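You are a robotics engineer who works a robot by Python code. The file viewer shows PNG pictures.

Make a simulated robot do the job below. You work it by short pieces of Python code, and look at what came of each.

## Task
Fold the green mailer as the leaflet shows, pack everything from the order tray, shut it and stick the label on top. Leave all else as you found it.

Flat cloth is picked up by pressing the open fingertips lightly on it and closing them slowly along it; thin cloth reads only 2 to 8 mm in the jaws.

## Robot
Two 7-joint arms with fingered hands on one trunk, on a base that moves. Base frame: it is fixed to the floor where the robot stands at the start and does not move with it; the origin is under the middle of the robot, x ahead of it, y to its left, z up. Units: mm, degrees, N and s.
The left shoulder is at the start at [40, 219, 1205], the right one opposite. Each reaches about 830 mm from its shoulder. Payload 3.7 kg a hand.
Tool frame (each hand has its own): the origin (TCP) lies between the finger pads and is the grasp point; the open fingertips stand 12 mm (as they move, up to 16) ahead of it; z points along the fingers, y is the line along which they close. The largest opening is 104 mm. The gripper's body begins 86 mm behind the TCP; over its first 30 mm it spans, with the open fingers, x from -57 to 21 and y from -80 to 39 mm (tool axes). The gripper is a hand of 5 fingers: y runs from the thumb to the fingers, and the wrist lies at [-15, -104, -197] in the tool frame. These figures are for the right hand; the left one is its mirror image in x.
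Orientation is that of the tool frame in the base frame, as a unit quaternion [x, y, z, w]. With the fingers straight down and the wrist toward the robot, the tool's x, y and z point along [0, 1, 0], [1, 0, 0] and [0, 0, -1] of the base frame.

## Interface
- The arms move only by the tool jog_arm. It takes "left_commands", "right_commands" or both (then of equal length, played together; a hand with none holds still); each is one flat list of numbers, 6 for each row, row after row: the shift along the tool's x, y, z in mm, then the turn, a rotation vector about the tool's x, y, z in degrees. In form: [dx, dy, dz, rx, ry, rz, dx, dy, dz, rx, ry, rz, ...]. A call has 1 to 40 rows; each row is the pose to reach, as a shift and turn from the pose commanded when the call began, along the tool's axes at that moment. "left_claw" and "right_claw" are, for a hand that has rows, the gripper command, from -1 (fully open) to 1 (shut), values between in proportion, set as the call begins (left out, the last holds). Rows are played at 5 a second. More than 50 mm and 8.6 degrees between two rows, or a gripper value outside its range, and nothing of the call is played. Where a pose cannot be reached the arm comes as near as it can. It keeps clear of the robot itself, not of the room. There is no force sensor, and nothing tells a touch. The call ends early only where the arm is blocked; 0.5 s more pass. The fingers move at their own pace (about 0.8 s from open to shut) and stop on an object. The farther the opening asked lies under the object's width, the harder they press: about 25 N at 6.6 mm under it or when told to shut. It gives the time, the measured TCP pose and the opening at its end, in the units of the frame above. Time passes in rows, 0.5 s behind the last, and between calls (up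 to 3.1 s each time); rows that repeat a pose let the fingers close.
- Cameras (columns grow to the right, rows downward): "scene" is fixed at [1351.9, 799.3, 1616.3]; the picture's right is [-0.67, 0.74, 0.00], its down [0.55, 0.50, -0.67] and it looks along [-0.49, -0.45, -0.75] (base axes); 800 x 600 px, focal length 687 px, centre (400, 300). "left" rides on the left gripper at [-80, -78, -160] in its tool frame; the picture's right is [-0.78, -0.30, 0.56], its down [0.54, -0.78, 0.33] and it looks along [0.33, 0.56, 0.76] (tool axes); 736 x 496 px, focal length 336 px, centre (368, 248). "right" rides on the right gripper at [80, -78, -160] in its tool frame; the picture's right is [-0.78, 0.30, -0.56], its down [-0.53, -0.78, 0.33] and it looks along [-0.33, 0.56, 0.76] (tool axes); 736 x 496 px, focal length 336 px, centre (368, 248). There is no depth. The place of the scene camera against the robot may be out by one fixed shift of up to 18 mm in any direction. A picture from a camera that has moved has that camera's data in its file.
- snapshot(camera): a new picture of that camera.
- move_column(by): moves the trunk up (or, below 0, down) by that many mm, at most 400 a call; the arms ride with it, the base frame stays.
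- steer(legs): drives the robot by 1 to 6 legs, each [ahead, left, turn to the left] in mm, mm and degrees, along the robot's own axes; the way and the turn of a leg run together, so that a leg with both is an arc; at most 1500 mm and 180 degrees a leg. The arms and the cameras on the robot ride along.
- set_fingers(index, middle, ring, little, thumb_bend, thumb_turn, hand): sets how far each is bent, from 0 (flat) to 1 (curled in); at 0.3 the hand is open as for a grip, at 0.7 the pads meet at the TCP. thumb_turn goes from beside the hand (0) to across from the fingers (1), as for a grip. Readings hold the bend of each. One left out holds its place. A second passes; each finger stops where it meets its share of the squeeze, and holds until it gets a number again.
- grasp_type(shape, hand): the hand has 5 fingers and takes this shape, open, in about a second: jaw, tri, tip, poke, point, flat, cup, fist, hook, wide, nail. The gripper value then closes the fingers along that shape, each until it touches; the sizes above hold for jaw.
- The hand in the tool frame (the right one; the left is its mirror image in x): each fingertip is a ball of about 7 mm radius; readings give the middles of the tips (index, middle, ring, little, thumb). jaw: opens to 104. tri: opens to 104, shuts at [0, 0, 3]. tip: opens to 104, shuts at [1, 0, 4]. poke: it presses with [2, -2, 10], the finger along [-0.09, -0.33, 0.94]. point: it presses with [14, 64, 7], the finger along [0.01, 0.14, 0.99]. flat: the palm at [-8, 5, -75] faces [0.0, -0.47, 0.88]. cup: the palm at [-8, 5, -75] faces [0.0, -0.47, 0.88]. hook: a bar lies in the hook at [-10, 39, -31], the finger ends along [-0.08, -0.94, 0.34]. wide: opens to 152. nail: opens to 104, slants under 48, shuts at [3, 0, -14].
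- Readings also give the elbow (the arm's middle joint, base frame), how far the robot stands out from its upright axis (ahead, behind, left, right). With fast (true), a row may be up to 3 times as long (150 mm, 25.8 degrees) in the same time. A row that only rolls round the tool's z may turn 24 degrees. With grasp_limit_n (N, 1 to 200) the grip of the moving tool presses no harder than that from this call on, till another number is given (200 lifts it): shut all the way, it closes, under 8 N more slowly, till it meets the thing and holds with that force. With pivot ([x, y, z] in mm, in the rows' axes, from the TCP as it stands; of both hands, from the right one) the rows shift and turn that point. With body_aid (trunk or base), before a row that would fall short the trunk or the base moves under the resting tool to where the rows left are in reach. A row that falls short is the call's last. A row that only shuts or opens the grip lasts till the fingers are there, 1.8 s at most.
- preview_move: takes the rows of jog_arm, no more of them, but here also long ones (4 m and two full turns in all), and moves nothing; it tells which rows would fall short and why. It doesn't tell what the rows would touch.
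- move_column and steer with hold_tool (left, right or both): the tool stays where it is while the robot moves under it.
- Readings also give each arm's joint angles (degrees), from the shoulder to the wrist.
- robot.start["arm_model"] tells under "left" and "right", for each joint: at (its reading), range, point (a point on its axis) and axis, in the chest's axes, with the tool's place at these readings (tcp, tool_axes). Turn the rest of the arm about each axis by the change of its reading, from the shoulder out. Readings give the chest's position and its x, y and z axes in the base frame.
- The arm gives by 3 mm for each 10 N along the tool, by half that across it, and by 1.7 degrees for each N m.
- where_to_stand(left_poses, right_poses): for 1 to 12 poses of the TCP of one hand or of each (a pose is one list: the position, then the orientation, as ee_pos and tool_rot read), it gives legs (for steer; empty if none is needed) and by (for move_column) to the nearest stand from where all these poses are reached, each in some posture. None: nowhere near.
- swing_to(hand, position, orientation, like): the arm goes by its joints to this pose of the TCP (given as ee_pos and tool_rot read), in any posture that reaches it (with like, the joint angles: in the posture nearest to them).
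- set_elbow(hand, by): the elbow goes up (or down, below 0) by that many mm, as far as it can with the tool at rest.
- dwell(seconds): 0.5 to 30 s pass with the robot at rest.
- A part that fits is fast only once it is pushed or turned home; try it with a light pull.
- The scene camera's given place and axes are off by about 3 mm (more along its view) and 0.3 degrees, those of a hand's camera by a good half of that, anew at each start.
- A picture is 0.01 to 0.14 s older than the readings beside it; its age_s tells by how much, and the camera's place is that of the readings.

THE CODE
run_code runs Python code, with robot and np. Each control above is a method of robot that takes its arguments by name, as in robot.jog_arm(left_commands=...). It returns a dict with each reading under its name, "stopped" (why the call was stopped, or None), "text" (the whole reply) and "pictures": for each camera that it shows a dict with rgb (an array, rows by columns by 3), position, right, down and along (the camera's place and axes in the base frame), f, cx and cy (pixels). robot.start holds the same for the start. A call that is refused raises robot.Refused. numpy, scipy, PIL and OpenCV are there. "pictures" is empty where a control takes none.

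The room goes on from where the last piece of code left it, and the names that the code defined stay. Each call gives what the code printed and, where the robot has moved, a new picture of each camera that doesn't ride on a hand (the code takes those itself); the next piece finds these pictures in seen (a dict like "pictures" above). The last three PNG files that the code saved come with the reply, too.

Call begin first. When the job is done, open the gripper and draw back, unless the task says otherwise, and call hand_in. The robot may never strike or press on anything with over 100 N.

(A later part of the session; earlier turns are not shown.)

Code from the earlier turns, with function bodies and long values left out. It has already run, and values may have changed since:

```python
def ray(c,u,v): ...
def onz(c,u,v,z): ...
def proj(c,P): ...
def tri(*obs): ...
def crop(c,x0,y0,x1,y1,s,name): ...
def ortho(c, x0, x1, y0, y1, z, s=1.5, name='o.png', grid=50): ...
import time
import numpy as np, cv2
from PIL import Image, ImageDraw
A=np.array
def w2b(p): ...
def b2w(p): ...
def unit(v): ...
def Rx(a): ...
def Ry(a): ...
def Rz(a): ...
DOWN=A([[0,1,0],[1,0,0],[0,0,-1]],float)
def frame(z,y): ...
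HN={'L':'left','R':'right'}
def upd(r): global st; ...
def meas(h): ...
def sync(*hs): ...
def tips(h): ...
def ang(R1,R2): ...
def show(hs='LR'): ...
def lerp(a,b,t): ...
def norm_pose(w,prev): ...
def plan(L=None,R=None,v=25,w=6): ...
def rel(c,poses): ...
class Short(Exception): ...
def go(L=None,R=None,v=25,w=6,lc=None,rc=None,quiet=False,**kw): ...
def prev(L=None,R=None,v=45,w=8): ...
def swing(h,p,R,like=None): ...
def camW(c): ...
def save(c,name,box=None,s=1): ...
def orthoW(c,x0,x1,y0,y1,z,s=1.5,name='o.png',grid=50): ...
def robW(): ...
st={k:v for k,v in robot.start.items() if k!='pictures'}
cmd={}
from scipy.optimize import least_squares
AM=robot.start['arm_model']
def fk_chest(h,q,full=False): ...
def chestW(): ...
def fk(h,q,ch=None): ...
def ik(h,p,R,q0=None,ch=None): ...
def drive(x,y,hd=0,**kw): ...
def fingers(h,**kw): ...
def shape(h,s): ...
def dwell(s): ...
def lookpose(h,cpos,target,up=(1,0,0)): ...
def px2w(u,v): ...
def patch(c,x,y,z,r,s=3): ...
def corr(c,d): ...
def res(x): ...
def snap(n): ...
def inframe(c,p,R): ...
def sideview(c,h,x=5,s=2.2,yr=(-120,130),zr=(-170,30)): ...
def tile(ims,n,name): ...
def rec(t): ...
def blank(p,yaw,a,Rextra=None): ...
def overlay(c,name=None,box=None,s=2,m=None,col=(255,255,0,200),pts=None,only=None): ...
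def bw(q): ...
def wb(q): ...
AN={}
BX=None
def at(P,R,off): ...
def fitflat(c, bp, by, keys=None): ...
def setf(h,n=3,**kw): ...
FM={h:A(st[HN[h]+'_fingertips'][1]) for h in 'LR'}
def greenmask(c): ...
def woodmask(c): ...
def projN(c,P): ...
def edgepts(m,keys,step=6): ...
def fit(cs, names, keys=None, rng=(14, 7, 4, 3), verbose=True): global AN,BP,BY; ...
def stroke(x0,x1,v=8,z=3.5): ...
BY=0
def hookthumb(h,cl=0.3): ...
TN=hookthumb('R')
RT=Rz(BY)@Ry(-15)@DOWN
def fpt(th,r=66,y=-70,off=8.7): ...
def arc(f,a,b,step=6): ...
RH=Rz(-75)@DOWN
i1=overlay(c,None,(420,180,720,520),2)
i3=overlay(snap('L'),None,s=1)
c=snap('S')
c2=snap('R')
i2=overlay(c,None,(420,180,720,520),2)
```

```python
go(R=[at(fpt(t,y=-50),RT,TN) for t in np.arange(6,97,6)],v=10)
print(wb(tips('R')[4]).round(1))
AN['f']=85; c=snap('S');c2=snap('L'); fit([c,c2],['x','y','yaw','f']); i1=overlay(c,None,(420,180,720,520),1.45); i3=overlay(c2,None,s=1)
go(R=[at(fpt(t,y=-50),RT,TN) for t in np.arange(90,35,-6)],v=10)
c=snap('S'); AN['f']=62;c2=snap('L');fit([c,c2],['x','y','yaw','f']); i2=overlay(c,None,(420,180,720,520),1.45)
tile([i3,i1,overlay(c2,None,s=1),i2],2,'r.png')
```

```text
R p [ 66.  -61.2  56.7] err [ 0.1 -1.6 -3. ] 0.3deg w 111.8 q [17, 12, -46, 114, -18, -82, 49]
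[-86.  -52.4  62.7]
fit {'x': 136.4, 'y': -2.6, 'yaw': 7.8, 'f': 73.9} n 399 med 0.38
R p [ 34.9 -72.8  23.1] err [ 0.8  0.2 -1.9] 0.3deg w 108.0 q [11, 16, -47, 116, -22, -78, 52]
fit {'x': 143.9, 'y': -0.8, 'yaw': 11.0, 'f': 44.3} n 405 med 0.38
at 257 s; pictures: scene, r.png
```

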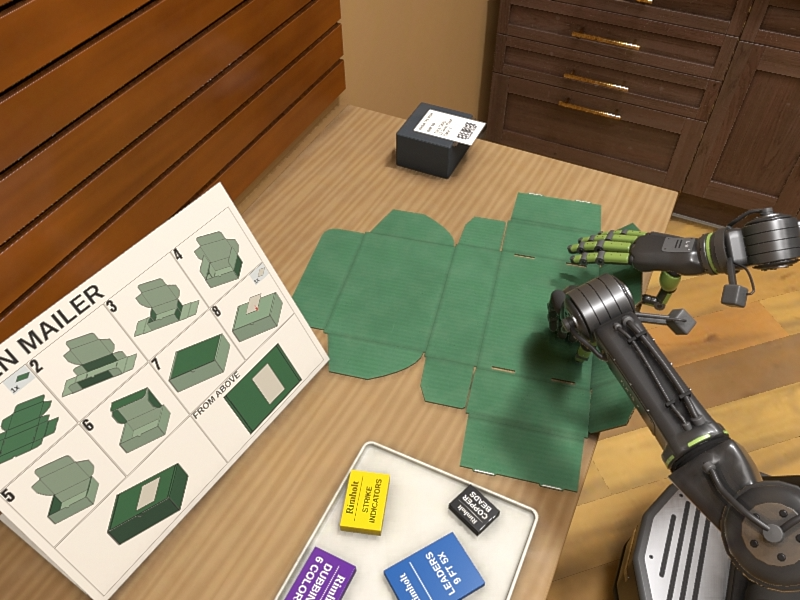

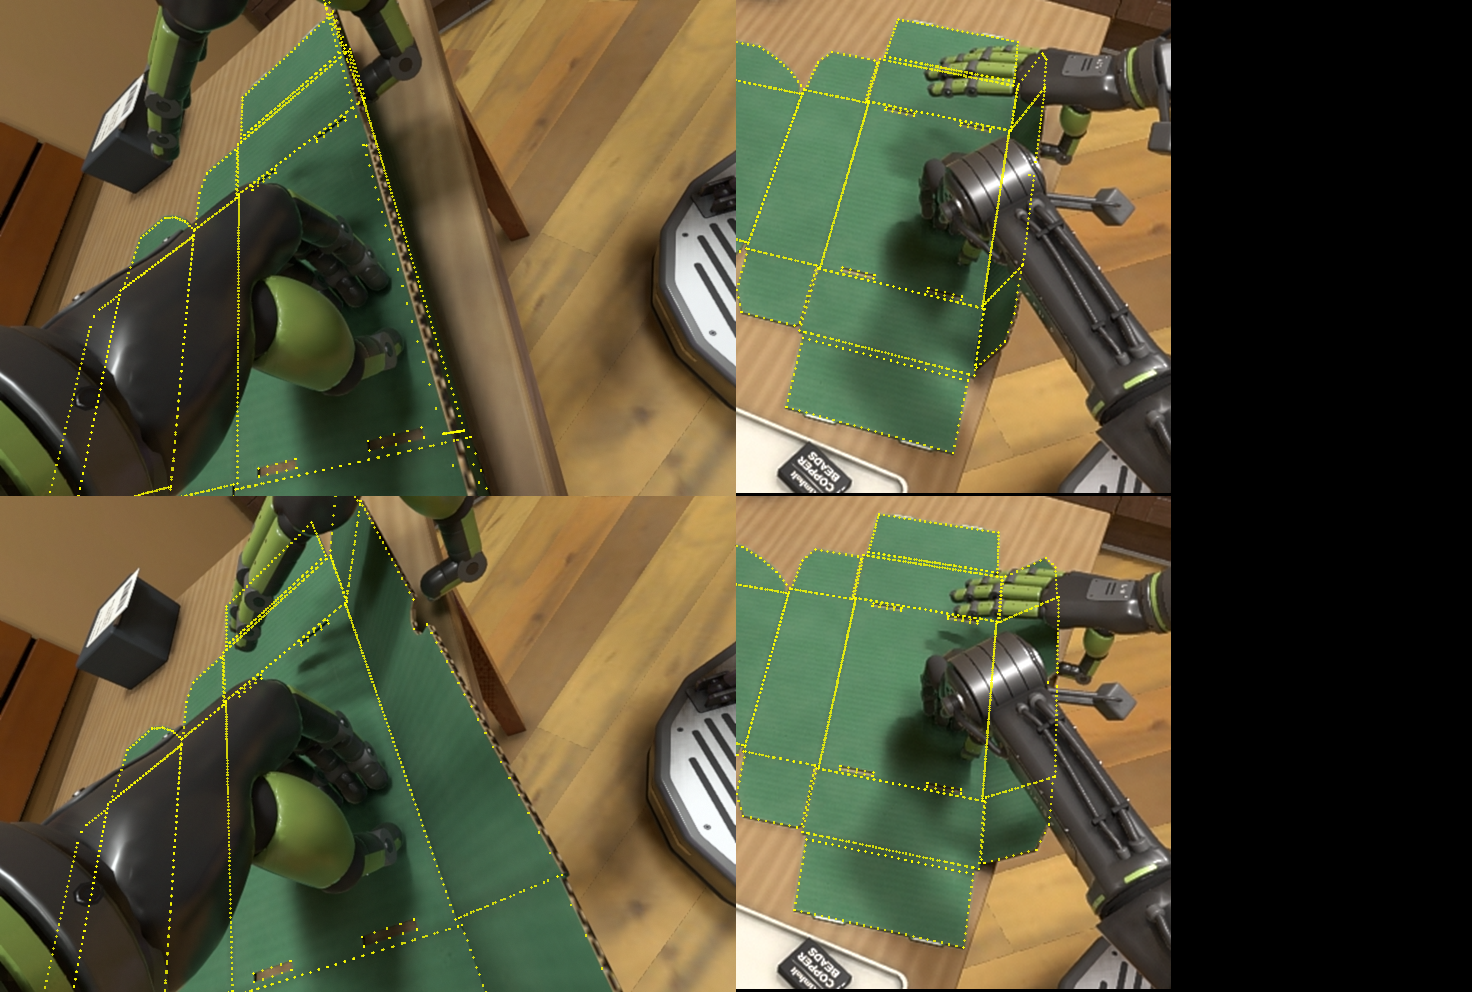

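```python
p,R=cmd['R']
go(R=[p+[-40,0,10],p+[-40,0,90]],L=[cmd['L'][0]+[15,0,30],cmd['L'][0]+[30,110,130]],v=20)
shape('R','jaw'); go(R=[None],rc=0.2,quiet=True); dwell(1)
c=snap('S');fit([c,snap('R')],['x','y','yaw','f'])
def fgrip(th,r=55,y=-35,rot=None):
    t=np.radians(th); u=np.radians(th if rot is None else rot)
    return (bw([-81-r*np.cos(t),y,1+r*np.sin(t)]),Rz(BY)@frame([np.cos(u),0,-np.sin(u)],[np.sin(u),0,np.cos(u)]))
print(ik('R',*fgrip(AN['f'],100,rot=52)),ik('R',*fgrip(AN['f'],rot=52)))
go(R=[fgrip(AN['f'],105,rot=52)],v=20)
go(R=[fgrip(AN['f'],55,rot=52)],v=10)
overlay(snap('R'),'r.png',s=1.5)
```

```text
L p [103.  160.2 140.5] err [1.7 1.1 1.5] 0.5deg w 22.0 q [52, 42, -45, 90, 86, -78, -41]
R p [ -5.8 -72.7 111.8] err [ 0.1  0.3 -3.2] 0.3deg w 108.0 q [13, 13, -47, 133, -22, -97, 44]
fit {'x': 143.7, 'y': -0.1, 'yaw': 11.0, 'f': 45.4} n 511 med 0.33
(array([ -0.60962331,  26.44074118, -51.84199624, 125.9957376 , -44.74386379, -55.56046589,  61.13572864]), 0.002281380390542362) (array([  3.56501601,  24.91808028, -52.53928123, 116.28262307, -45.74704725, -51.26316796,  66.7108332 ]), 0.0008031951024393872)
R p [ -1.2 -63.5  73.3] err [ 0.3  0.6 -2.4] 0.5deg w 41.7 q [1, 28, -55, 127, -46, -58, 64]
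R p [ 35.6 -56.8  37.4] err [ 2.7  0.6 -2.7] 0.5deg w 41.7 q [4, 25, -53, 116, -46, -52, 68]
at 266 s; pictures: scene, r.png
```

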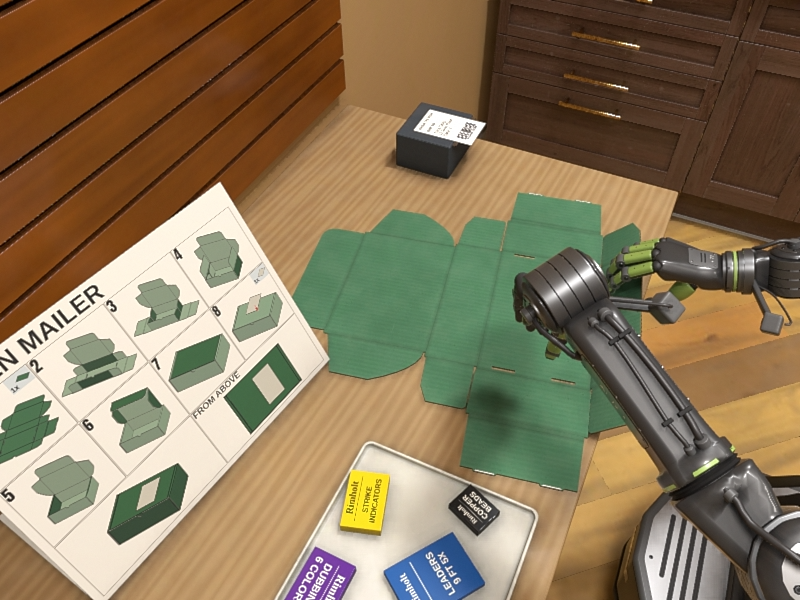

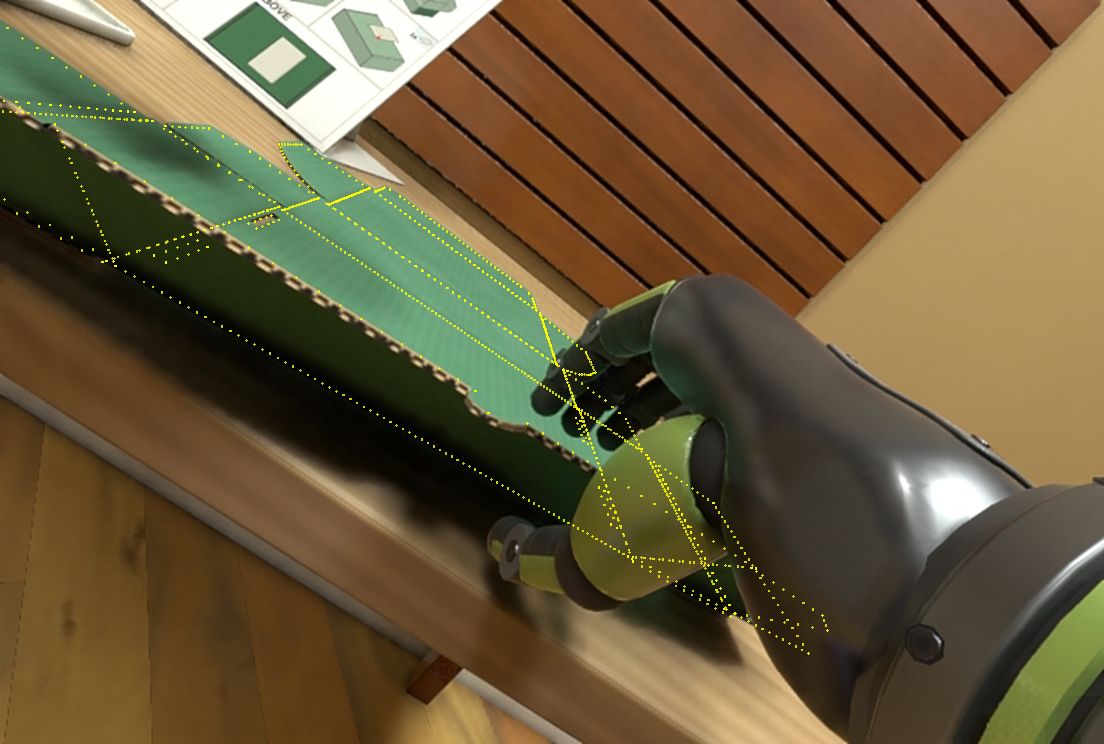

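```python
go(R=[None,None,None],rc=1); print(st['right_fingertips'])
BP=A([128,-15.]);BY=0
p,R=fgrip(45,55,rot=52)
go(R=[(p+[-2,0,3],R)],v=6,w=2)
c=snap('S');fit([c],['x','y','yaw','f'],rng=(25,14,7,4,3)); overlay(c,'s.png',(280,150,720,520),2)
```

```text
R p [ 34.4 -57.7  37. ] err [ 1.5 -0.3 -3.1] 0.4deg w 0.0 q [4, 25, -53, 116, -46, -52, 68]
[[5.2, 5.2, 2.7], [-11.3, 4.2, 2.8], [-27.5, 5.1, 0.4], [-42.5, 2.9, -11.4], [-0.1, -6.9, 3.4]]
R p [  9.2 -50.3  40.4] err [ 3.1 -0.3 -2.5] 0.4deg w 0.0 q [-1, 17, -55, 116, -58, -63, 69]
fit {'x': 126.7, 'y': -21.8, 'yaw': -2.6, 'f': 46.0} n 322 med 0.25
at 270 s; pictures: scene, s.png
```

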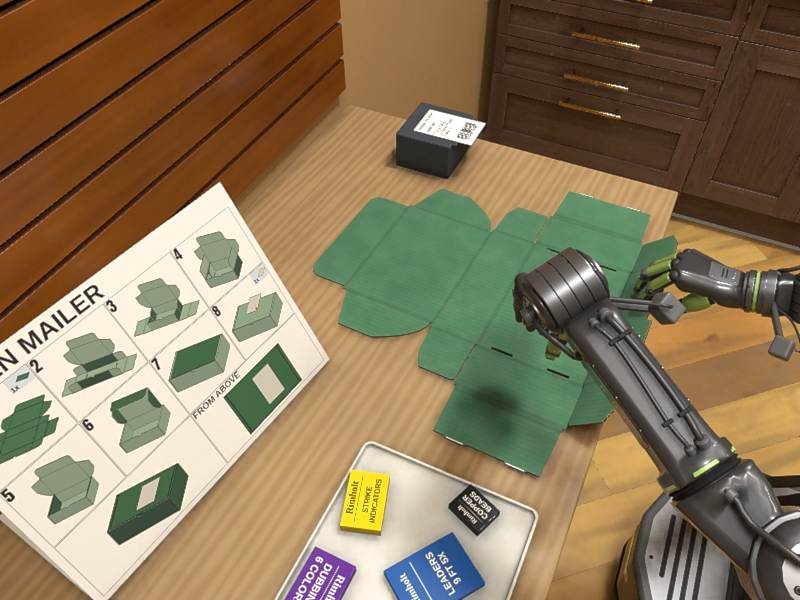

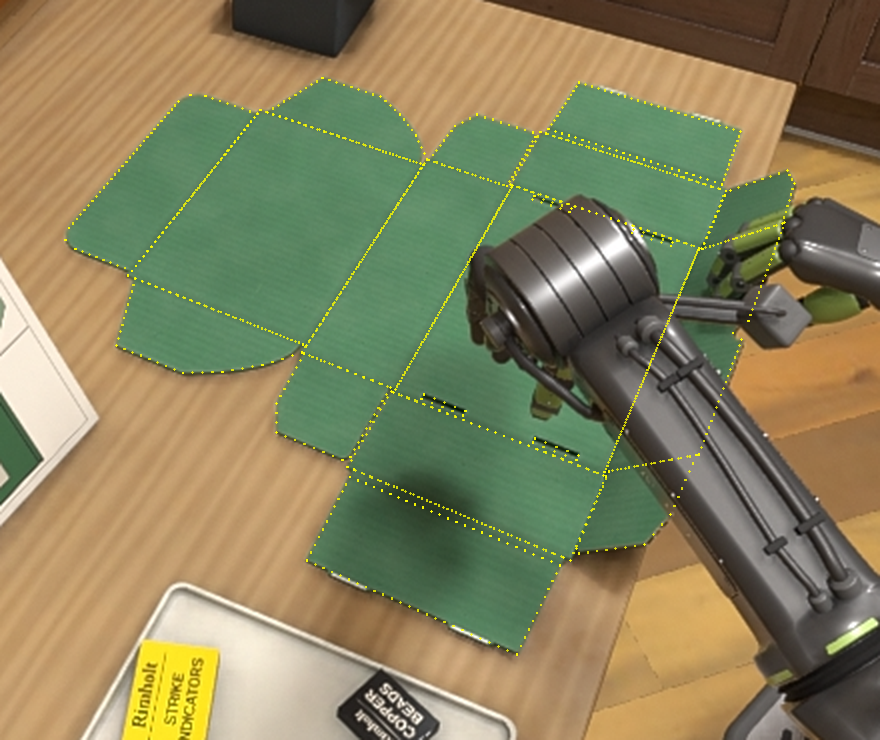

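```python
print(wb(meas('R')[0]))
BY=-1.5
def fg(th,r=52,y=-34,dr=7):
    p,R=fgrip(th,r,y,th+dr); return (p+[-1.5,0,1.5],R)
go(R=[fg(t) for t in np.arange(46,101,6)],v=8,w=4)
AN['f']=98;c=snap('S');c2=snap('L');fit([c,c2],['x','y','yaw','f']);print(st['right_fingertips'])
tile([overlay(c2,None,s=1),overlay(c,None,(400,170,740,500),1.5)],2,'r.png')
```

```text
[-116.0852254   -33.86636571   40.4       ]
R p [ 53.9 -53.3  52.6] err [ 1.5  0.6 -1.1] 0.4deg w 0.0 q [36, 11, -45, 100, 19, -104, 49]
fit {'x': 134.3, 'y': -27.1, 'yaw': -5.2, 'f': 89.4} n 560 med 0.69
[[6.1, 5.2, 3.4], [-11.9, 3.3, 3.2], [-27.1, 2.7, -0.2], [-41.6, 2.8, -11.9], [0.4, -7.9, 2.8]]
at 275 s; pictures: scene, r.png
```

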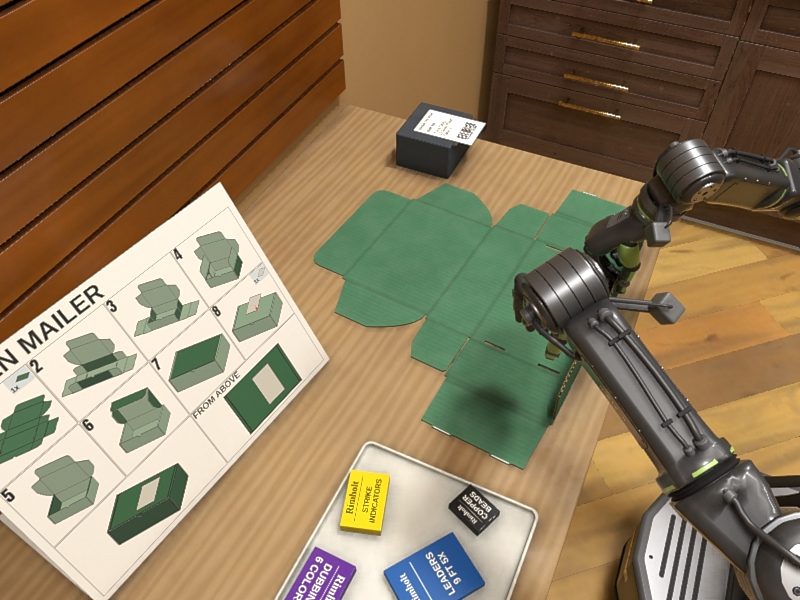

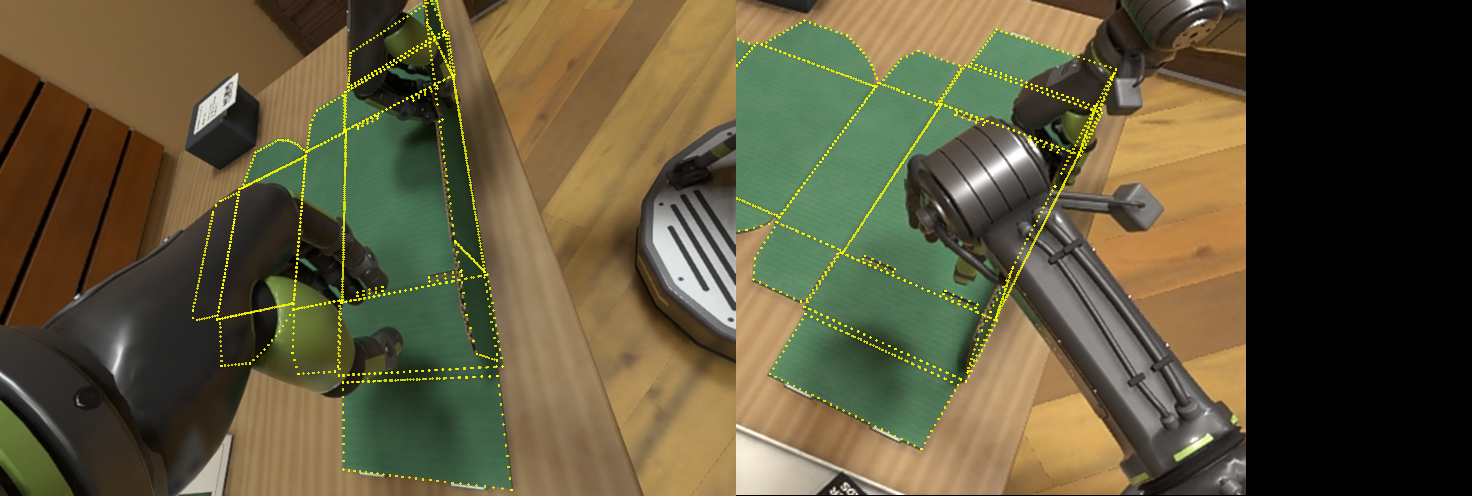

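```python
BP0=A([126.7,-21.8]);BY0=-1.5
def fg(th,r=52,y=-34,dr=7,bias=(-1.5,0,1.5)):
    t=np.radians(th);u=np.radians(th+dr)
    return (Rz(BY0)@A([-81-r*np.cos(t),y,1+r*np.sin(t)])+[*BP0,0]+bias,Rz(BY0)@frame([np.cos(u),0,-np.sin(u)],[np.sin(u),0,np.cos(u)]))
def look(names,cams='SL',**g):
    AN.update(g); cs=[snap(k) for k in cams]; fit(cs,names); return cs
go(R=[fg(t) for t in np.arange(94,57,-6)],v=8,w=4,quiet=True)
go(R=[None],rc=0.3,quiet=True); look(['x','y','yaw','f'],f=58)
go(R=[None]*3,rc=1,quiet=True)
go(R=[fg(t) for t in np.arange(58,101,6)],v=8,w=4,quiet=True); look(['x','y','yaw','f'],f=88)
dwell(20); look(['x','y','yaw','f'])
go(R=[fg(t) for t in np.arange(94,57,-6)],v=8,w=4,quiet=True)
go(R=[None],rc=0.3,quiet=True); look(['x','y','yaw','f'],f=58)
dwell(15); c,c2=look(['x','y','yaw','f'])
tile([overlay(c2,None,s=1),overlay(c,None,(400,170,740,500),1.5)],2,'r.png')
```

```text
fit {'x': 128.1, 'y': -31.2, 'yaw': -5.8, 'f': 56.6} n 504 med 0.38
fit {'x': 136.1, 'y': -28.9, 'yaw': -7.5, 'f': 89.7} n 582 med 0.69
fit {'x': 133.9, 'y': -29.8, 'yaw': -6.2, 'f': 90.9} n 571 med 0.67
fit {'x': 125.6, 'y': -32.3, 'yaw': -6.9, 'f': 62.6} n 512 med 0.39
fit {'x': 125.6, 'y': -32.4, 'yaw': -6.9, 'f': 62.6} n 512 med 0.39
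at 324 s; pictures: scene, r.png
```

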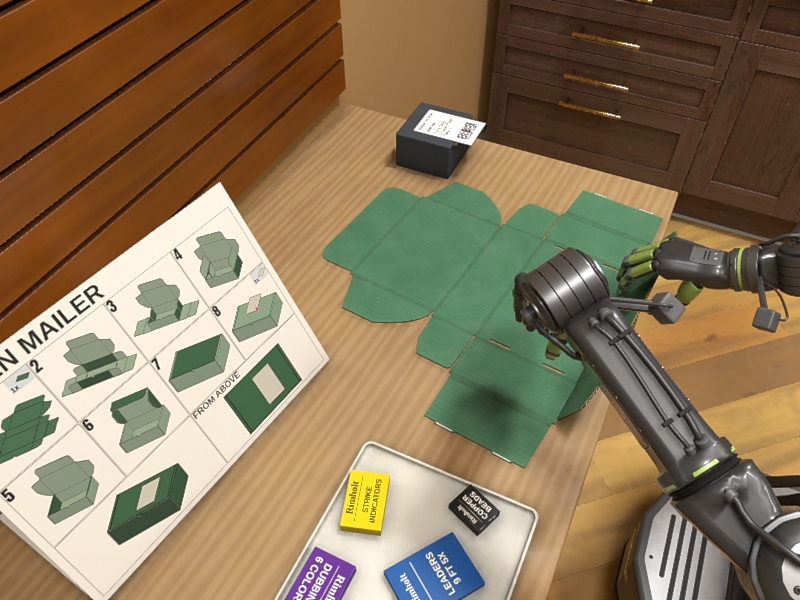

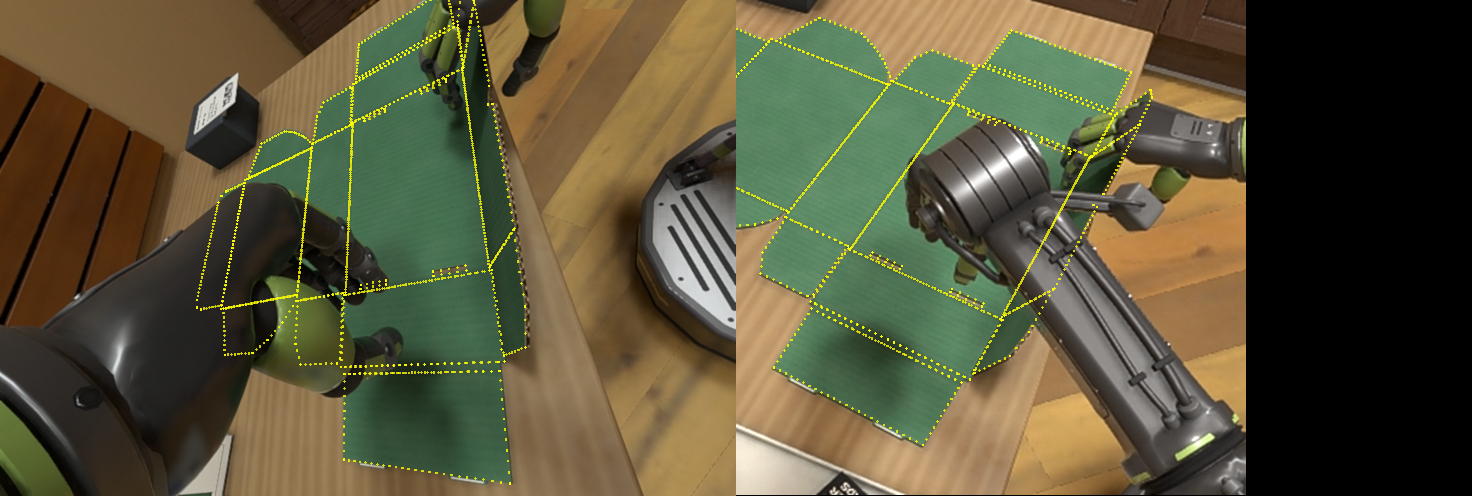

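```python
lib4=r'''
MCP=A([[10,28,-82],[-10,30,-86],[-29,27,-85],[-46,19,-86.]]); FL=[(48,41),(52,48),(49,43),(40,35)]
SH={'jaw':lambda w:A([[6,7+w/2,3.5],[-11,7+w/2,4],[-27.5,8+w/2,0],[-42.5,10+w*.45,-12-w*.07],[0,-8-w/2,2.6]]),
    'flat':A([[12,96,-24.5],[-11.4,106,-20],[-32.8,98,-24],[-55,75.5,-36.4],[40.7,56.9,-47.7]]),
    'point':A([[13,62,2.8],[-10.6,-7.5,-56.3],[-25.2,-9.8,-62],[-36,-9.3,-67.7],[18.4,30.6,-27.1]]),
    'poke':A([[2.4,.5,3.9],[-9.8,-3.7,-47.1],[-25.1,-7.3,-55.1],[-37.1,-8.1,-61.6],[6.6,-2.9,-40.8]]),
    'f3':A([[6.4,59.3,3.2],[-10.4,60,4.2],[-28.6,59.7,-.5],[-47.3,54.4,-17.9],[40.7,56.9,-47.7]]),
    'tip':lambda w:A([[0,7+w/2,3],[-9,-4,-44],[-26,-7,-55],[-37,-8,-61],[0,-8-w/2,2]])}
def mir(h,t): t=A(t,float).copy(); t[...,0]*=(-1 if h=='L' else 1); return t
def twolink(a,b,l1,l2,out):
    d=b-a; L=min(np.linalg.norm(d),l1+l2-1e-3); u=unit(d); x=(l1*l1-l2*l2+L*L)/(2*L); n=unit(out-u*(out@u))
    return a+u*x+n*np.sqrt(max(l1*l1-x*x,0))
def handballs(h,T):
    # T: tips in right-hand tool coordinates. returns centres, radii, labels in tool frame of h
    C=[];Rr=[];Lb=[]
    def cap(a,b,r1,r2,lab):
        n=max(2,int(np.linalg.norm(b-a)/7)+1)
        for t in np.linspace(0,1,n): C.append(a+(b-a)*t);Rr.append(r1+(r2-r1)*t);Lb.append(lab)
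    W0=A([-15,-58,-138.])
    for i,nm in enumerate(['ind','mid','rin','lit']):
        d=T[i]-MCP[i]; l1,l2=FL[i]
        if np.linalg.norm(d)<70: l2*=.85
        J=twolink(MCP[i],T[i],l1,l2,A([0,d[2],-d[1]]))
        cap(MCP[i],J,10.5,9,nm+'P'); cap(J,T[i]+unit(J-T[i])*9,9,8,nm+'M'); C.append(T[i]);Rr.append(7.5);Lb.append(nm+'T')
        cap(MCP[i],W0+[(MCP[i][0]+18)*.45,0,0],13,21,'palm')
    B=A([6,-38,-112.]); tt=T[4]
    J=twolink(B,tt,66,62,A([.3,-1,.1]) if tt[0]<30 else A([1,-.3,.2])); 
    cap(B,J,17,13,'thB'); cap(J,tt+unit(J-tt)*9,10,8.5,'thM'); C.append(tt);Rr.append(7.5);Lb.append('thT')
    cap(A([-15,-71,-153.]),A([-15,-104,-197.]),36,46,'wrist')
    cap(A([30,-85,-170.]),A([84,-84,-170.]),10,22,'cam')
    return mir(h,A(C)),A(Rr),A(Lb)
def dpoly(P,Q):
    n=unit(np.cross(Q[1]-Q[0],Q[-1]-Q[0])); e1=unit(Q[1]-Q[0]); e2=np.cross(n,e1)
    p=np.stack([(P-Q[0])@e1,(P-Q[0])@e2],1); q=np.stack([(Q-Q[0])@e1,(Q-Q[0])@e2],1); hgt=(P-Q[0])@n
    d=np.full(len(P),1e9); ins=np.zeros(len(P),bool)
    for a,b in zip(q,np.roll(q,-1,0)):
        t=np.clip((p-a)@(b-a)/((b-a)@(b-a)),0,1); d=np.minimum(d,np.linalg.norm(p-a-t[:,None]*(b-a),axis=1))
        if a[1]!=b[1]: ins^=((a[1]>p[:,1])!=(b[1]>p[:,1]))&(p[:,0]<(b[0]-a[0])*(p[:,1]-a[1])/(b[1]-a[1])+a[0])
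    d[ins]=0; return np.hypot(d,hgt)
OBS={'leaf':A([[398,220,0],[462,634,0],[600,620,270],[535,212,270.]]),'disp':A([[405,-245,75],[405,-370,75],[530,-370,75],[530,-245,75.]]),'tray':A([[30,322,45],[300,322,45],[300,720,45],[30,720,45.]])}
def worldballs(h,pose,T,q=None):
    C,Rr,Lb=handballs(h,T); P=C@pose[1].T+pose[0]
    if q is not None:
        pts=fk(h,q)[2]; ts=np.linspace(0,1,12); P=np.r_[P,[pts[5]+(pts[3]-pts[5])*t for t in ts]]; Rr=np.r_[Rr,40+ts*15]; Lb=np.r_[Lb,['fore']*12]
    return P,Rr,Lb
def clear(h,pose,T,m=None,thr=8,q=None,other=None):
    m=m or blank(BP,BY,AN,BX); P,Rr,Lb=worldballs(h,pose,T,q); out=[]
    for k,Q in {**m,**OBS}.items():
        if k[0]=='_' or k.startswith('slot'): continue
        d=dpoly(P,Q)-Rr-1
        for lab in set(Lb[d<thr]): out.append((round(float(d[Lb==lab].min())),k,str(lab)))
    d=np.where((P[:,0]>8-Rr)&(P[:,1]>-393-Rr),P[:,2]-Rr,99)
    for lab in set(Lb[d<thr]): out.append((round(float(d[Lb==lab].min())),'table',str(lab)))
    if other is not None:
        D=np.linalg.norm(P[:,None]-other[0][None],axis=2)-Rr[:,None]-other[1][None]; i,j=np.unravel_index(D.argmin(),D.shape)
        if D[i,j]<thr+15: out.append((round(float(D[i,j])),'other:'+str(other[2][j]),str(Lb[i])))
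    return ' '.join('%s/%s:%d'%(k,l,d) for d,k,l in sorted(out)[:9])
def curT(h): return mir(h,st[HN[h]+'_fingertips'])
def drawhand(im,c,box,s,h,pose=None,T=None):
    P,Rr,Lb=worldballs(h,pose or meas(h),curT(h) if T is None else T); d=ImageDraw.Draw(im,'RGBA'); U,z=projN(c,P)
    for u,r,zz in zip(U,Rr,z):
        if zz<20: continue
        u=(u-box[:2])*s; r=r*c['f']/zz*s; d.ellipse([u[0]-r,u[1]-r,u[0]+r,u[1]+r],outline=(255,0,255,90))
    return im
'''
exec(lib4)
box=(540,200,800,400);im=save(c,None,box,3.5);drawhand(im,c,box,3.5,'R');drawhand(im,c,box,3.5,'L');im.save('a.png')
im=save(c2,None,None,1.5);drawhand(im,c2,(0,0),1.5,'R');drawhand(im,c2,(0,0),1.5,'L');im.save('b.png')
print(clear('R',meas('R'),curT('R'),thr=20))
```

```text
f/indT:14 f/midT:15 f/indM:17 f/rinT:17 f/midM:19 f/thT:19
at 324 s; pictures: a.png, b.png
```

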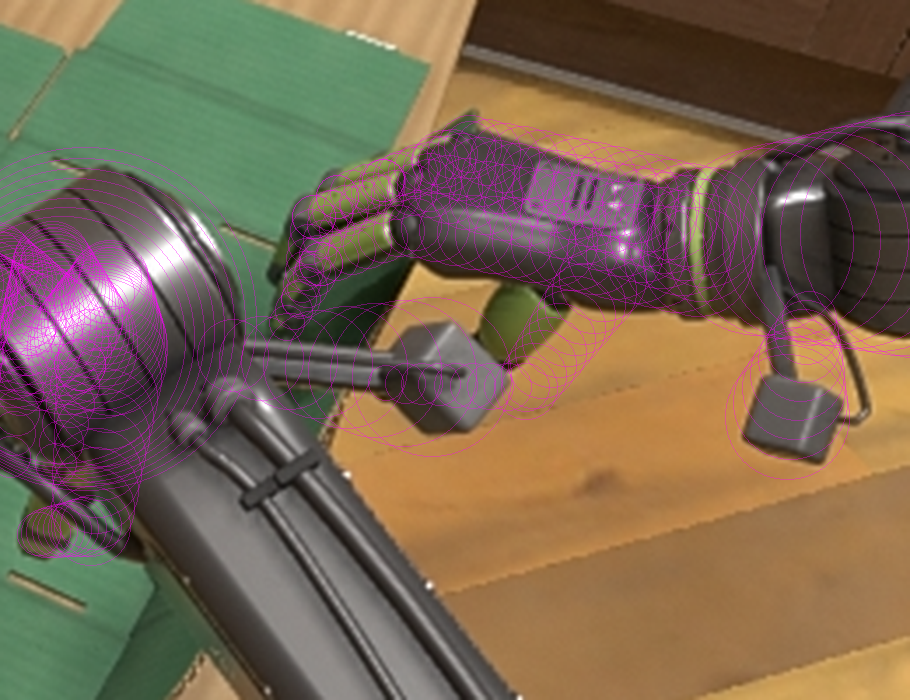

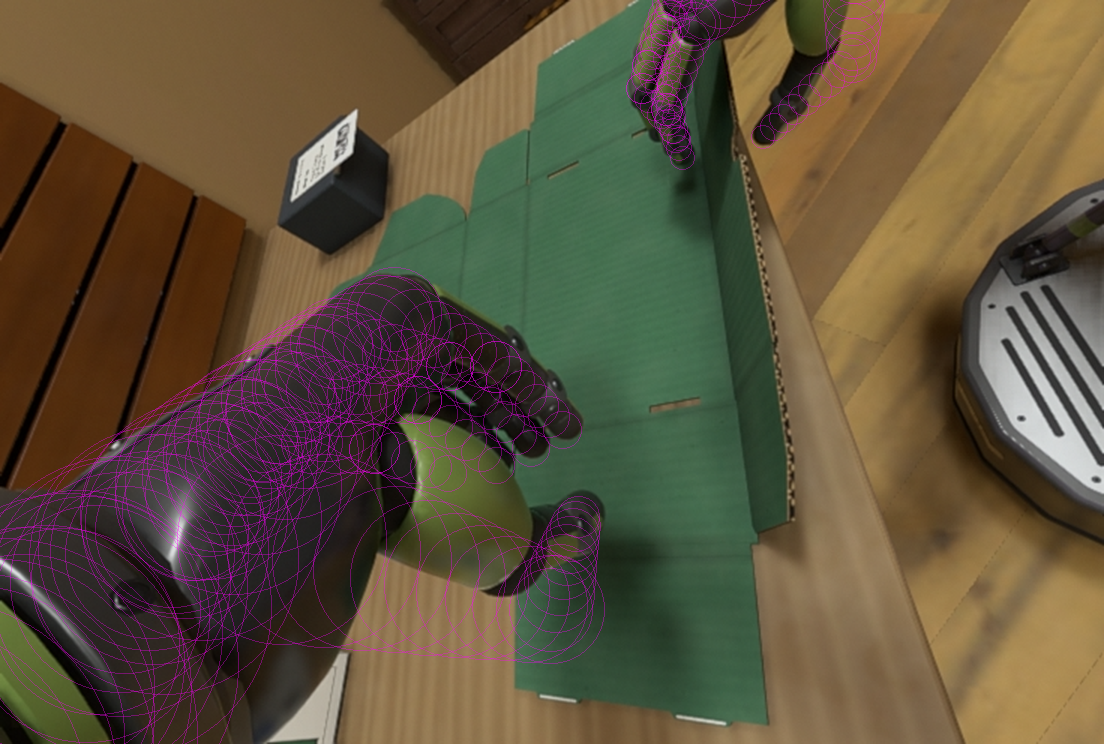

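```python
lib4=lib4.replace("B=A([6,-38,-112.])","B=A([4,-28,-101.])").replace("twolink(B,tt,66,62,","twolink(B,tt,52,57,")
exec(lib4)
lib5=r'''
def rodr(a,t):
    K=A([[0,-a[2],a[1]],[a[2],0,-a[0]],[-a[1],a[0],0]]); return np.eye(3)+np.sin(t)*K+(1-np.cos(t))*K@K
_AX={h:[unit(a) for a in AM[HN[h]]['axis']] for h in 'LR'}; _PT={h:A(AM[HN[h]]['point']) for h in 'LR'}
def fk_chest(h,q,full=False):
    m=AM[HN[h]]; T=np.eye(3); t=np.zeros(3); pts=[]
    for i in range(7):
        p=_PT[h][i]; pts.append(T@p+t); Ri=rodr(_AX[h][i],np.radians(q[i]-m['at'][i]))
        t=t+T@(p-Ri@p); T=T@Ri
    P=T@A(m['tcp'])+t; Rm=T@A(m['tool_axes']).T
    return (P,Rm,pts) if full else (P,Rm)
def stance(x,y,hd,z=None):
    return A([x,y,chestW()[0][2] if z is None else z]),Rz(hd)
def logR(R):
    v=A([R[2,1]-R[1,2],R[0,2]-R[2,0],R[1,0]-R[0,1]])/2; s=np.linalg.norm(v); c=(np.trace(R)-1)/2
    return v*(np.arctan2(s,c)/s if s>1e-9 else 1)
def armballs(pts):
    ts=np.linspace(0,1,7)[:,None]
    return np.r_[pts[5]+(pts[3]-pts[5])*ts,pts[3]+(pts[1]-pts[3])*ts[1:5]],np.r_[42+ts[:,0]*13,[50]*4]
def torso(P,Rr,ch):
    l=(P-ch[0])@ch[1]; d=np.maximum(np.abs(l-[0,0,-250])-[95,110,310],0); return np.linalg.norm(d,axis=1)-Rr
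def optpose(h,target,off,T,m,q0,ch=None,Rpref=None,wR=20,touch=(),margin=7,other=None,axis=None,skip=(),nfev=40):
    ch=ch or chestW(); C,Rr,Lb=handballs(h,T); rg=A(AM[HN[h]]['range']); mid=rg.mean(1); hw=(rg[:,1]-rg[:,0])/2
    keep=np.r_[[i for i in range(len(C)) if Lb[i].endswith('T') or i%2==0]]; C,Rr,Lb=C[keep],Rr[keep],Lb[keep]
    polys=[(k,Q) for k,Q in {**m,**OBS}.items() if k[0]!='_' and not k.startswith('slot') and k not in skip]
    mg=A([(-1.5 if any(l.startswith(t) for t in touch) else margin) for l in Lb]+[margin+5]*11)
    def f(q):
        P,R,pts=fk(h,q,ch); ab,ar=armballs(pts); B=np.r_[C@R.T+P,ab]; r=np.r_[Rr,ar]
        pen=[]
        for k,Q in polys:
            cen=Q.mean(0); near=np.linalg.norm(B-cen,axis=1)<np.linalg.norm(Q-cen,axis=1).max()+r+15
            d=np.full(len(B),99.)
            if near.any(): d[near]=dpoly(B[near],Q)-r[near]-1
            pen.append(d)
        pen.append(np.where(B[:,0]>8-r,B[:,2]-r,99)); pen.append(torso(B,r,ch)-10)
        if other is not None: pen.append((np.linalg.norm(B[:,None]-other[0][None],axis=2)-r[:,None]-other[1][None]).min(1)-10)
        pen=np.maximum(mg-np.min(pen,0),0)
        out=[(P+R@off-target)*3,pen*1.0,np.maximum(np.abs(q-mid)-(hw-14),0)*.7,[max(0,28-q[3])*.5],(q-mid)/hw*.7,(q-q0)*.01]
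        if Rpref is not None: out.append(logR(R.T@Rpref)*wR)
        if axis is not None:
            for a,b,w in axis: out.append((R@A(a,float)-A(b,float))*w)
        return np.concatenate(out)
    s=least_squares(f,np.clip(q0,rg[:,0]+3,rg[:,1]-3),bounds=(rg[:,0]+2,rg[:,1]-2),max_nfev=nfev,diff_step=1e-4,x_scale=10.)
    P,R,_=fk(h,s.x,ch)
    return (A(target,float)-R@off,R),s.x,round(float(np.sqrt(2*s.cost)),1)
def iks(h,pose,q0=None,ch=None):
    ch=ch or chestW(); rg=A(AM[HN[h]]['range']); mid=rg.mean(1); hw=(rg[:,1]-rg[:,0])/2
    q0=np.clip(A(q0 if q0 is not None else st[HN[h]+'_joint angles'],float),rg[:,0]+3,rg[:,1]-3)
    def f(q):
        P,R,pts=fk(h,q,ch); ab,ar=armballs(pts)
        return np.r_[P-pose[0],logR(R.T@pose[1])*300,np.maximum(10-torso(ab,ar,ch),0)*.5,np.maximum(np.abs(q-mid)-(hw-12),0)*.2,(q-mid)/hw*.2,(q-q0)*.003]
    s=least_squares(f,q0,bounds=(rg[:,0]+2,rg[:,1]-2),max_nfev=50,x_scale=10.)
    return s.x,round(float(np.sqrt(2*s.cost)),1)
def on(m,k,p): return (m['_'+k]@np.r_[p,1.])[:3]
'''
exec(lib5)
t0=time.time()
ch=stance(-300,60,-20); BPp=A([115,-40.]);BYp=0
q=A(st['left_joint angles']); Rp=frame([-.5,-.75,-.43],[.85,-.52,-.07])
for th in (40,60,80,100,125):
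    m=blank(BPp,BYp,{'f':62,'b':th}); T=SH['f3']
    pose,q,cost=optpose('L',on(m,'b',[115,100,-8.5]),mir('L',T[1]),T,m,q,ch,Rp,wR=8,touch=('indT','midT','rinT'))
    Rp=pose[1]; print(th,cost,pose[0].round(),pose[1][:,2].round(2),pose[1][:,1].round(2),q.round(),clear('L',pose,T,m))
print(time.time()-t0)
```

```text
40 22.5 [239.  92.  55.] [ 0.19 -0.25 -0.95] [ 0.71 -0.64  0.3 ] [ 16.  52. -34. 111.  37. -38.  23.] lid/indT:-8 lid/midM:-8 dL/litM:-7 dL/rinM:-7 lid/rinM:-5 dL/litT:-2 lid/indM:0 lid/midT:0 dL/midM:5
60 29.2 [202.  73.  88.] [-0.11 -0.97 -0.22] [ 0.94 -0.17  0.31] [ 23.  60. -63.  92.  42.  33.  80.] dL/midP:-9 lid/indT:-4 dL/midM:-2 lid/indM:-2 lid/midM:-1 dL/indM:0 lid/midT:0 dL/rinP:2 beL/palm:5
80 6.6 [183. 102. 129.] [-0.64 -0.76  0.1 ] [ 0.75 -0.65 -0.11] [ 40.  57. -72.  71.   1.  64. 152.] lid/indT:0 lid/midT:0 lid/indM:2 lid/rinT:3 dL/indM:4 lid/midM:5 dL/thB:7 lid/rinM:7
100 1.8 [145. 106. 125.] [-0.71 -0.7  -0.04] [ 0.7  -0.71  0.01] [ 39.  60. -72.  78.  -3.  64. 144.] lid/midT:0 lid/rinT:1 lid/indT:3 lid/rinM:5 dL/rinM:6 lid/indM:6 lid/midM:6 b/litT:7 dL/litT:7
125 3.2 [103. 110. 102.] [-0.74 -0.57 -0.35] [ 0.56 -0.82  0.15] [ 40.  64. -72.  87. -16.  59. 133.] lid/rinT:-1 lid/midT:0 lid/indT:4 lid/rinM:5 b/litT:6 dL/rinM:6 dL/rinT:6 beL/litT:7 dL/litT:7
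2.274488925933838
at 324 s; pictures: none, as the robot has not moved
```

```python
TROD=A([[6.3,59,3],[-10.6,-7.5,-56.3],[-25.2,-9.8,-62],[-36,-9.3,-67.7],[0,-59,2.4]])
for stc in [(-340,20,-15,380),(-330,40,-20,400)]:
    ch=stance(*stc); print(stc)
    BP_,BY_=BP.copy(),BY; BP=BPp;BY=0
    for th,h in ((62,0),(40,70),(30,30)):
        p,R=fgrip(th,52,-34,th+5); q,cst=iks('R',(p+[0,0,h],R),ch=ch); print(' pinch',th,q.round(),cst)
    ph=(bw([-20,40,10]),Rz(15)@DOWN); q,cst=iks('R',ph,ch=ch); print(' hold',q.round(),cst, clear('R',ph,SH['jaw'](60),blank(BP,BY,{'f':62,'b':120})))
    oth=worldballs('R',ph,SH['jaw'](60),q)
    BP,BY=BP_,BY_
    Rp=Rx(-25)@frame([0,-1,0],[1,0,0]); Rp=frame([-.1,-.9,-.42],[1,0,0])
    q,_=iks('L',(A([310,130,60.]),Rp),ch=ch)
    for th,rho,y in ((22,175,162),(35,170,160),(50,160,152),(65,145,138),(80,130,122),(95,115,108),(110,110,105),(122,110,105)):
        m=blank(BPp,BYp,{'f':62,'b':th})
        pose,q,cost=optpose('L',on(m,'b',[rho,y,-9 if th>60 else -18]),mir('L',TROD[0]),TROD,m,q,ch,Rp,wR=15,touch=('indT','indM'),other=oth)
        Rp=pose[1]; print(th,cost,pose[0].round(),pose[1][:,2].round(2),pose[1][:,1].round(2),q.round(),clear('L',pose,TROD,m,thr=5))
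```

```text
(-340, 20, -15, 380)
 pinch 62 [ 19.  24. -71. 129. -25. -81.  60.] 0.3
 pinch 40 [ 25.  30. -88. 134. -53. -82.  76.] 1.0
 pinch 30 [  37.   28. -111.  120.  -66.  -92.   99.] 6.7
 hold [ 37.   6. -64.  98.  14. -79.  39.] 0.3 base/midT:-4 base/indT:-3 lid/palm:-3 base/thT:-2 table/midT:-2 table/indT:-1 base/rinT:0 lid/rinP:0 table/thT:0
22 2.1 [307. 135.  47.] [-0.14 -0.93 -0.34] [ 0.99 -0.14 -0.03] [ 32.  38. -23.  52. 121. -51. -11.] dL/indM:-2
35 2.0 [288. 136.  80.] [-0.19 -0.95 -0.25] [ 0.98 -0.19 -0.02] [ 29.  39. -20.  57. 124. -55.  -9.] dL/indM:0
50 3.1 [258. 135. 107.] [-0.32 -0.94 -0.13] [ 0.95 -0.32 -0.01] [ 28.  39. -16.  57. 128. -65.  -9.] dL/indM:4
65 4.1 [217. 131. 119.] [-0.52 -0.85 -0.02] [ 0.85 -0.52  0.06] [ 31.  35. -13.  50. 130. -83. -13.] dL/indT:0 dL/indM:1
80 3.0 [186. 123. 115.] [-0.65 -0.75 -0.06] [ 0.75 -0.66  0.11] [ 33.  35. -19.  48. 132. -90. -18.] dL/indT:0 lid/indT:2 dL/indM:3
95 2.3 [159. 114. 105.] [-0.72 -0.67 -0.14] [ 0.67 -0.74  0.1 ] [ 32.  36. -22.  53. 129. -91. -19.] lid/indT:1 dL/indM:4 dL/indT:4 lid/indM:4
110 2.4 [135. 114.  99.] [-0.76 -0.6  -0.25] [ 0.61 -0.79  0.05] [ 30.  39. -23.  62. 125. -90. -17.] lid/indT:1
122 1.7 [117. 117.  92.] [-0.79 -0.53 -0.31] [ 0.55 -0.84  0.04] [ 29.  41. -24.  66. 123. -91. -18.] lid/indT:0
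(-330, 40, -20, 400)
 pinch 62 [ 19.  26. -72. 127. -24. -74.  60.] 0.3
 pinch 40 [ 18.  32. -82. 131. -55. -69.  76.] 0.3
 pinch 30 [  28.   32. -102.  116.  -73.  -77.  100.] 5.0
 hold [ 38.   6. -69.  96.  16. -74.  39.] 0.3 base/midT:-4 base/indT:-3 lid/palm:-3 base/thT:-2 table/midT:-2 table/indT:-1 base/rinT:0 lid/rinP:0 table/thT:0
22 2.1 [307. 135.  47.] [-0.14 -0.93 -0.34] [ 0.99 -0.14 -0.03] [ 22.  41. -18.  59. 123. -46. -12.] dL/indM:-2
35 2.0 [288. 136.  80.] [-0.19 -0.95 -0.25] [ 0.98 -0.19 -0.02] [ 19.  42. -14.  64. 126. -50. -10.] dL/indM:0
50 3.1 [258. 135. 107.] [-0.32 -0.94 -0.13] [ 0.95 -0.32 -0.01] [ 18.  41. -10.  63. 131. -61. -11.] dL/indM:4
65 4.1 [217. 131. 119.] [-0.52 -0.85 -0.02] [ 0.85 -0.52  0.06] [ 21.  38.  -9.  57. 133. -78. -15.] dL/indT:0 dL/indM:1
80 3.0 [186. 123. 115.] [-0.65 -0.75 -0.06] [ 0.75 -0.66  0.11] [ 23.  37. -12.  55. 132. -86. -19.] dL/indT:0 lid/indT:2 dL/indM:3
95 2.2 [159. 114. 105.] [-0.73 -0.67 -0.14] [ 0.67 -0.74  0.1 ] [ 22.  38. -15.  60. 129. -88. -20.] lid/indT:1 dL/indM:4 dL/indT:4 lid/indM:4
110 2.4 [135. 114.  99.] [-0.76 -0.6  -0.25] [ 0.61 -0.79  0.05] [ 20.  42. -17.  68. 125. -86. -18.] lid/indT:1
122 1.7 [117. 117.  92.] [-0.79 -0.53 -0.31] [ 0.55 -0.84  0.04] [ 19.  43. -19.  71. 124. -86. -19.] lid/indT:0
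at 324 s; pictures: none, as the robot has not moved
```

```python
def settle(h,pose=None,n=2,tol=0.8,v=10):
    # trim the command so that the measured pose meets the wanted one (free air only)
    pose=pose or cmd[h]
    for i in range(n):
        e=meas(h)[0]-pose[0]
        if np.linalg.norm(e)<tol: break
        go(**{h:[(cmd[h][0]-e,pose[1])]},v=v,quiet=True)
    return cmd[h][0]-pose[0]
def carry(h,bp,by,dz=0,v=6):
    p,R=cmd[h]; pn=Rz(by-BY)@(p-[*BP,0])+[*bp,dz]; go(**{h:[(pn,Rz(by-BY)@R)]},v=v,w=2)
go(R=[None]*3,rc=1,quiet=True); look(['x','y','yaw','f'])
carry('R',(115,-40),0); BP=A([115,-40.]);BY=0; look(['x','y','yaw','f'])
go(R=[None],rc=0.2,quiet=True)
p,R=cmd['R']; go(R=[p-R[:,2]*55,(A([40,-150,150.]),Ry(-15)@DOWN)],L=[None,([80,260,190],Rz(-70)@Ry(-20)@DOWN)],v=25)
drive(-335,35,-18); 
setf('L',n=4,index=.3,middle=1,ring=1,little=1,thumb_bend=0,thumb_turn=.5); print(st['left_fingertips']); show()
c,c2=look(['x','y','yaw','f'])
```

```text
fit {'x': 123.9, 'y': -32.7, 'yaw': -7.1, 'f': 61.2} n 505 med 0.39
R p [ 11.5 -73.4  45.5] err [ 1.2  0.1 -1.1] 0.5deg w 0.0 q [22, 32, -70, 124, -27, -78, 72]
fit {'x': 116.4, 'y': -48.0, 'yaw': -5.4, 'f': 62.8} n 504 med 0.37
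L p [ 80.2 262.3 190. ] err [0.2 2.3 0. ] 0.4deg w 22.0 q [37, 59, -26, 90, 112, -72, -58]
R p [  39.5 -149.8  148.5] err [-0.5  0.2 -1.5] 0.5deg w 42.3 q [34, 39, -51, 135, 7, -94, 61]
drive None [-326.3   21.8] -18.2
[[-6.3, 56.7, 3.0], [10.7, -7.5, -57.1], [24.4, -9.4, -62.8], [35.3, -10.8, -66.7], [-70.9, -73.5, -32.4]]
L p [217.6 133.  190.3] err [-1.6 -0.   2. ] 0.2deg w 135.1 q [37, 59, -26, 90, 112, -72, -58]
R p [  51.  -245.7  147.5] err [ 0.1 -1.6 -1. ] 0.2deg w 42.3 q [34, 39, -51, 135, 7, -94, 61]
fit {'x': 116.5, 'y': -47.7, 'yaw': -5.4, 'f': 63.2} n 544 med 0.42
at 338 s; pictures: scene
```

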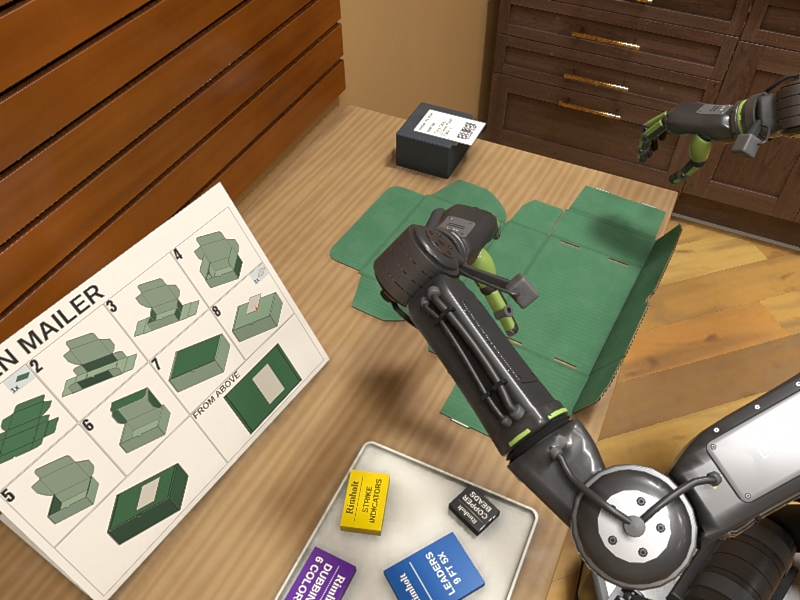

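```python
TL=curT('L'); IL=A(st['left_fingertips'][0])
RL0=Rz(BY)@frame([-.14,-.93,-.34],[.99,-.14,-.03])
pre=at(bw([250,225,48]),RL0,IL); print(clear('L',pre,TL,thr=15),iks('L',pre))
go(L=[(pre[0]+[-20,20,70],RL0),pre],v=25,w=8)
def fgrip(th,r=55,y=-35,rot=None,h='R',tw=8):
    t=np.radians(th); u=np.radians(th if rot is None else rot)
    return (bw([-81-r*np.cos(t),y,1+r*np.sin(t)]),Rz(BY)@frame([np.cos(u),0,-np.sin(u)],[np.sin(u),0,np.cos(u)])@Rz(-tw if h=='R' else tw))
go(R=[fgrip(63,115,-30,66),fgrip(63,52,-30,66)],v=20); settle('R')
go(R=[None]*3,rc=1,quiet=True); look(['x','y','yaw','f'])
p,R=cmd['R']
go(R=[(p+[0,0,60],Rz(BY)@Ry(-22)@Rz(-BY)@R)],v=8,w=3)
c=snap('S');c2=snap('L')
tile([overlay(c2,None,s=1),overlay(c,None,(300,130,740,500),1.34)],2,'r.png')
```

```text
tray/palm:2 tray/wrist:3 (array([ 39.5872111 ,  35.56208792, -17.77291609,  27.110417  , 120.86357521, -68.20964686, -26.35543951]), 0.3)
L p [332.1 170.6  47.2] err [-0.2 -0.3  2.4] 0.2deg w 135.1 q [39, 38, -25, 30, 128, -66, -26]
R p [  9.6 -69.4  47.4] err [ 0.1 -1.6  0.1] 0.3deg w 42.3 q [24, 26, -81, 127, -27, -79, 64]
fit {'x': 115.8, 'y': -47.5, 'yaw': -5.4, 'f': 64.9} n 495 med 0.34
R p [  7.2 -68.3 108.8] err [-1.6 -1.4  0.2] 0.3deg w 0.0 q [22, 28, -88, 129, -56, -77, 71]
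at 351 s; pictures: scene, r.png
```

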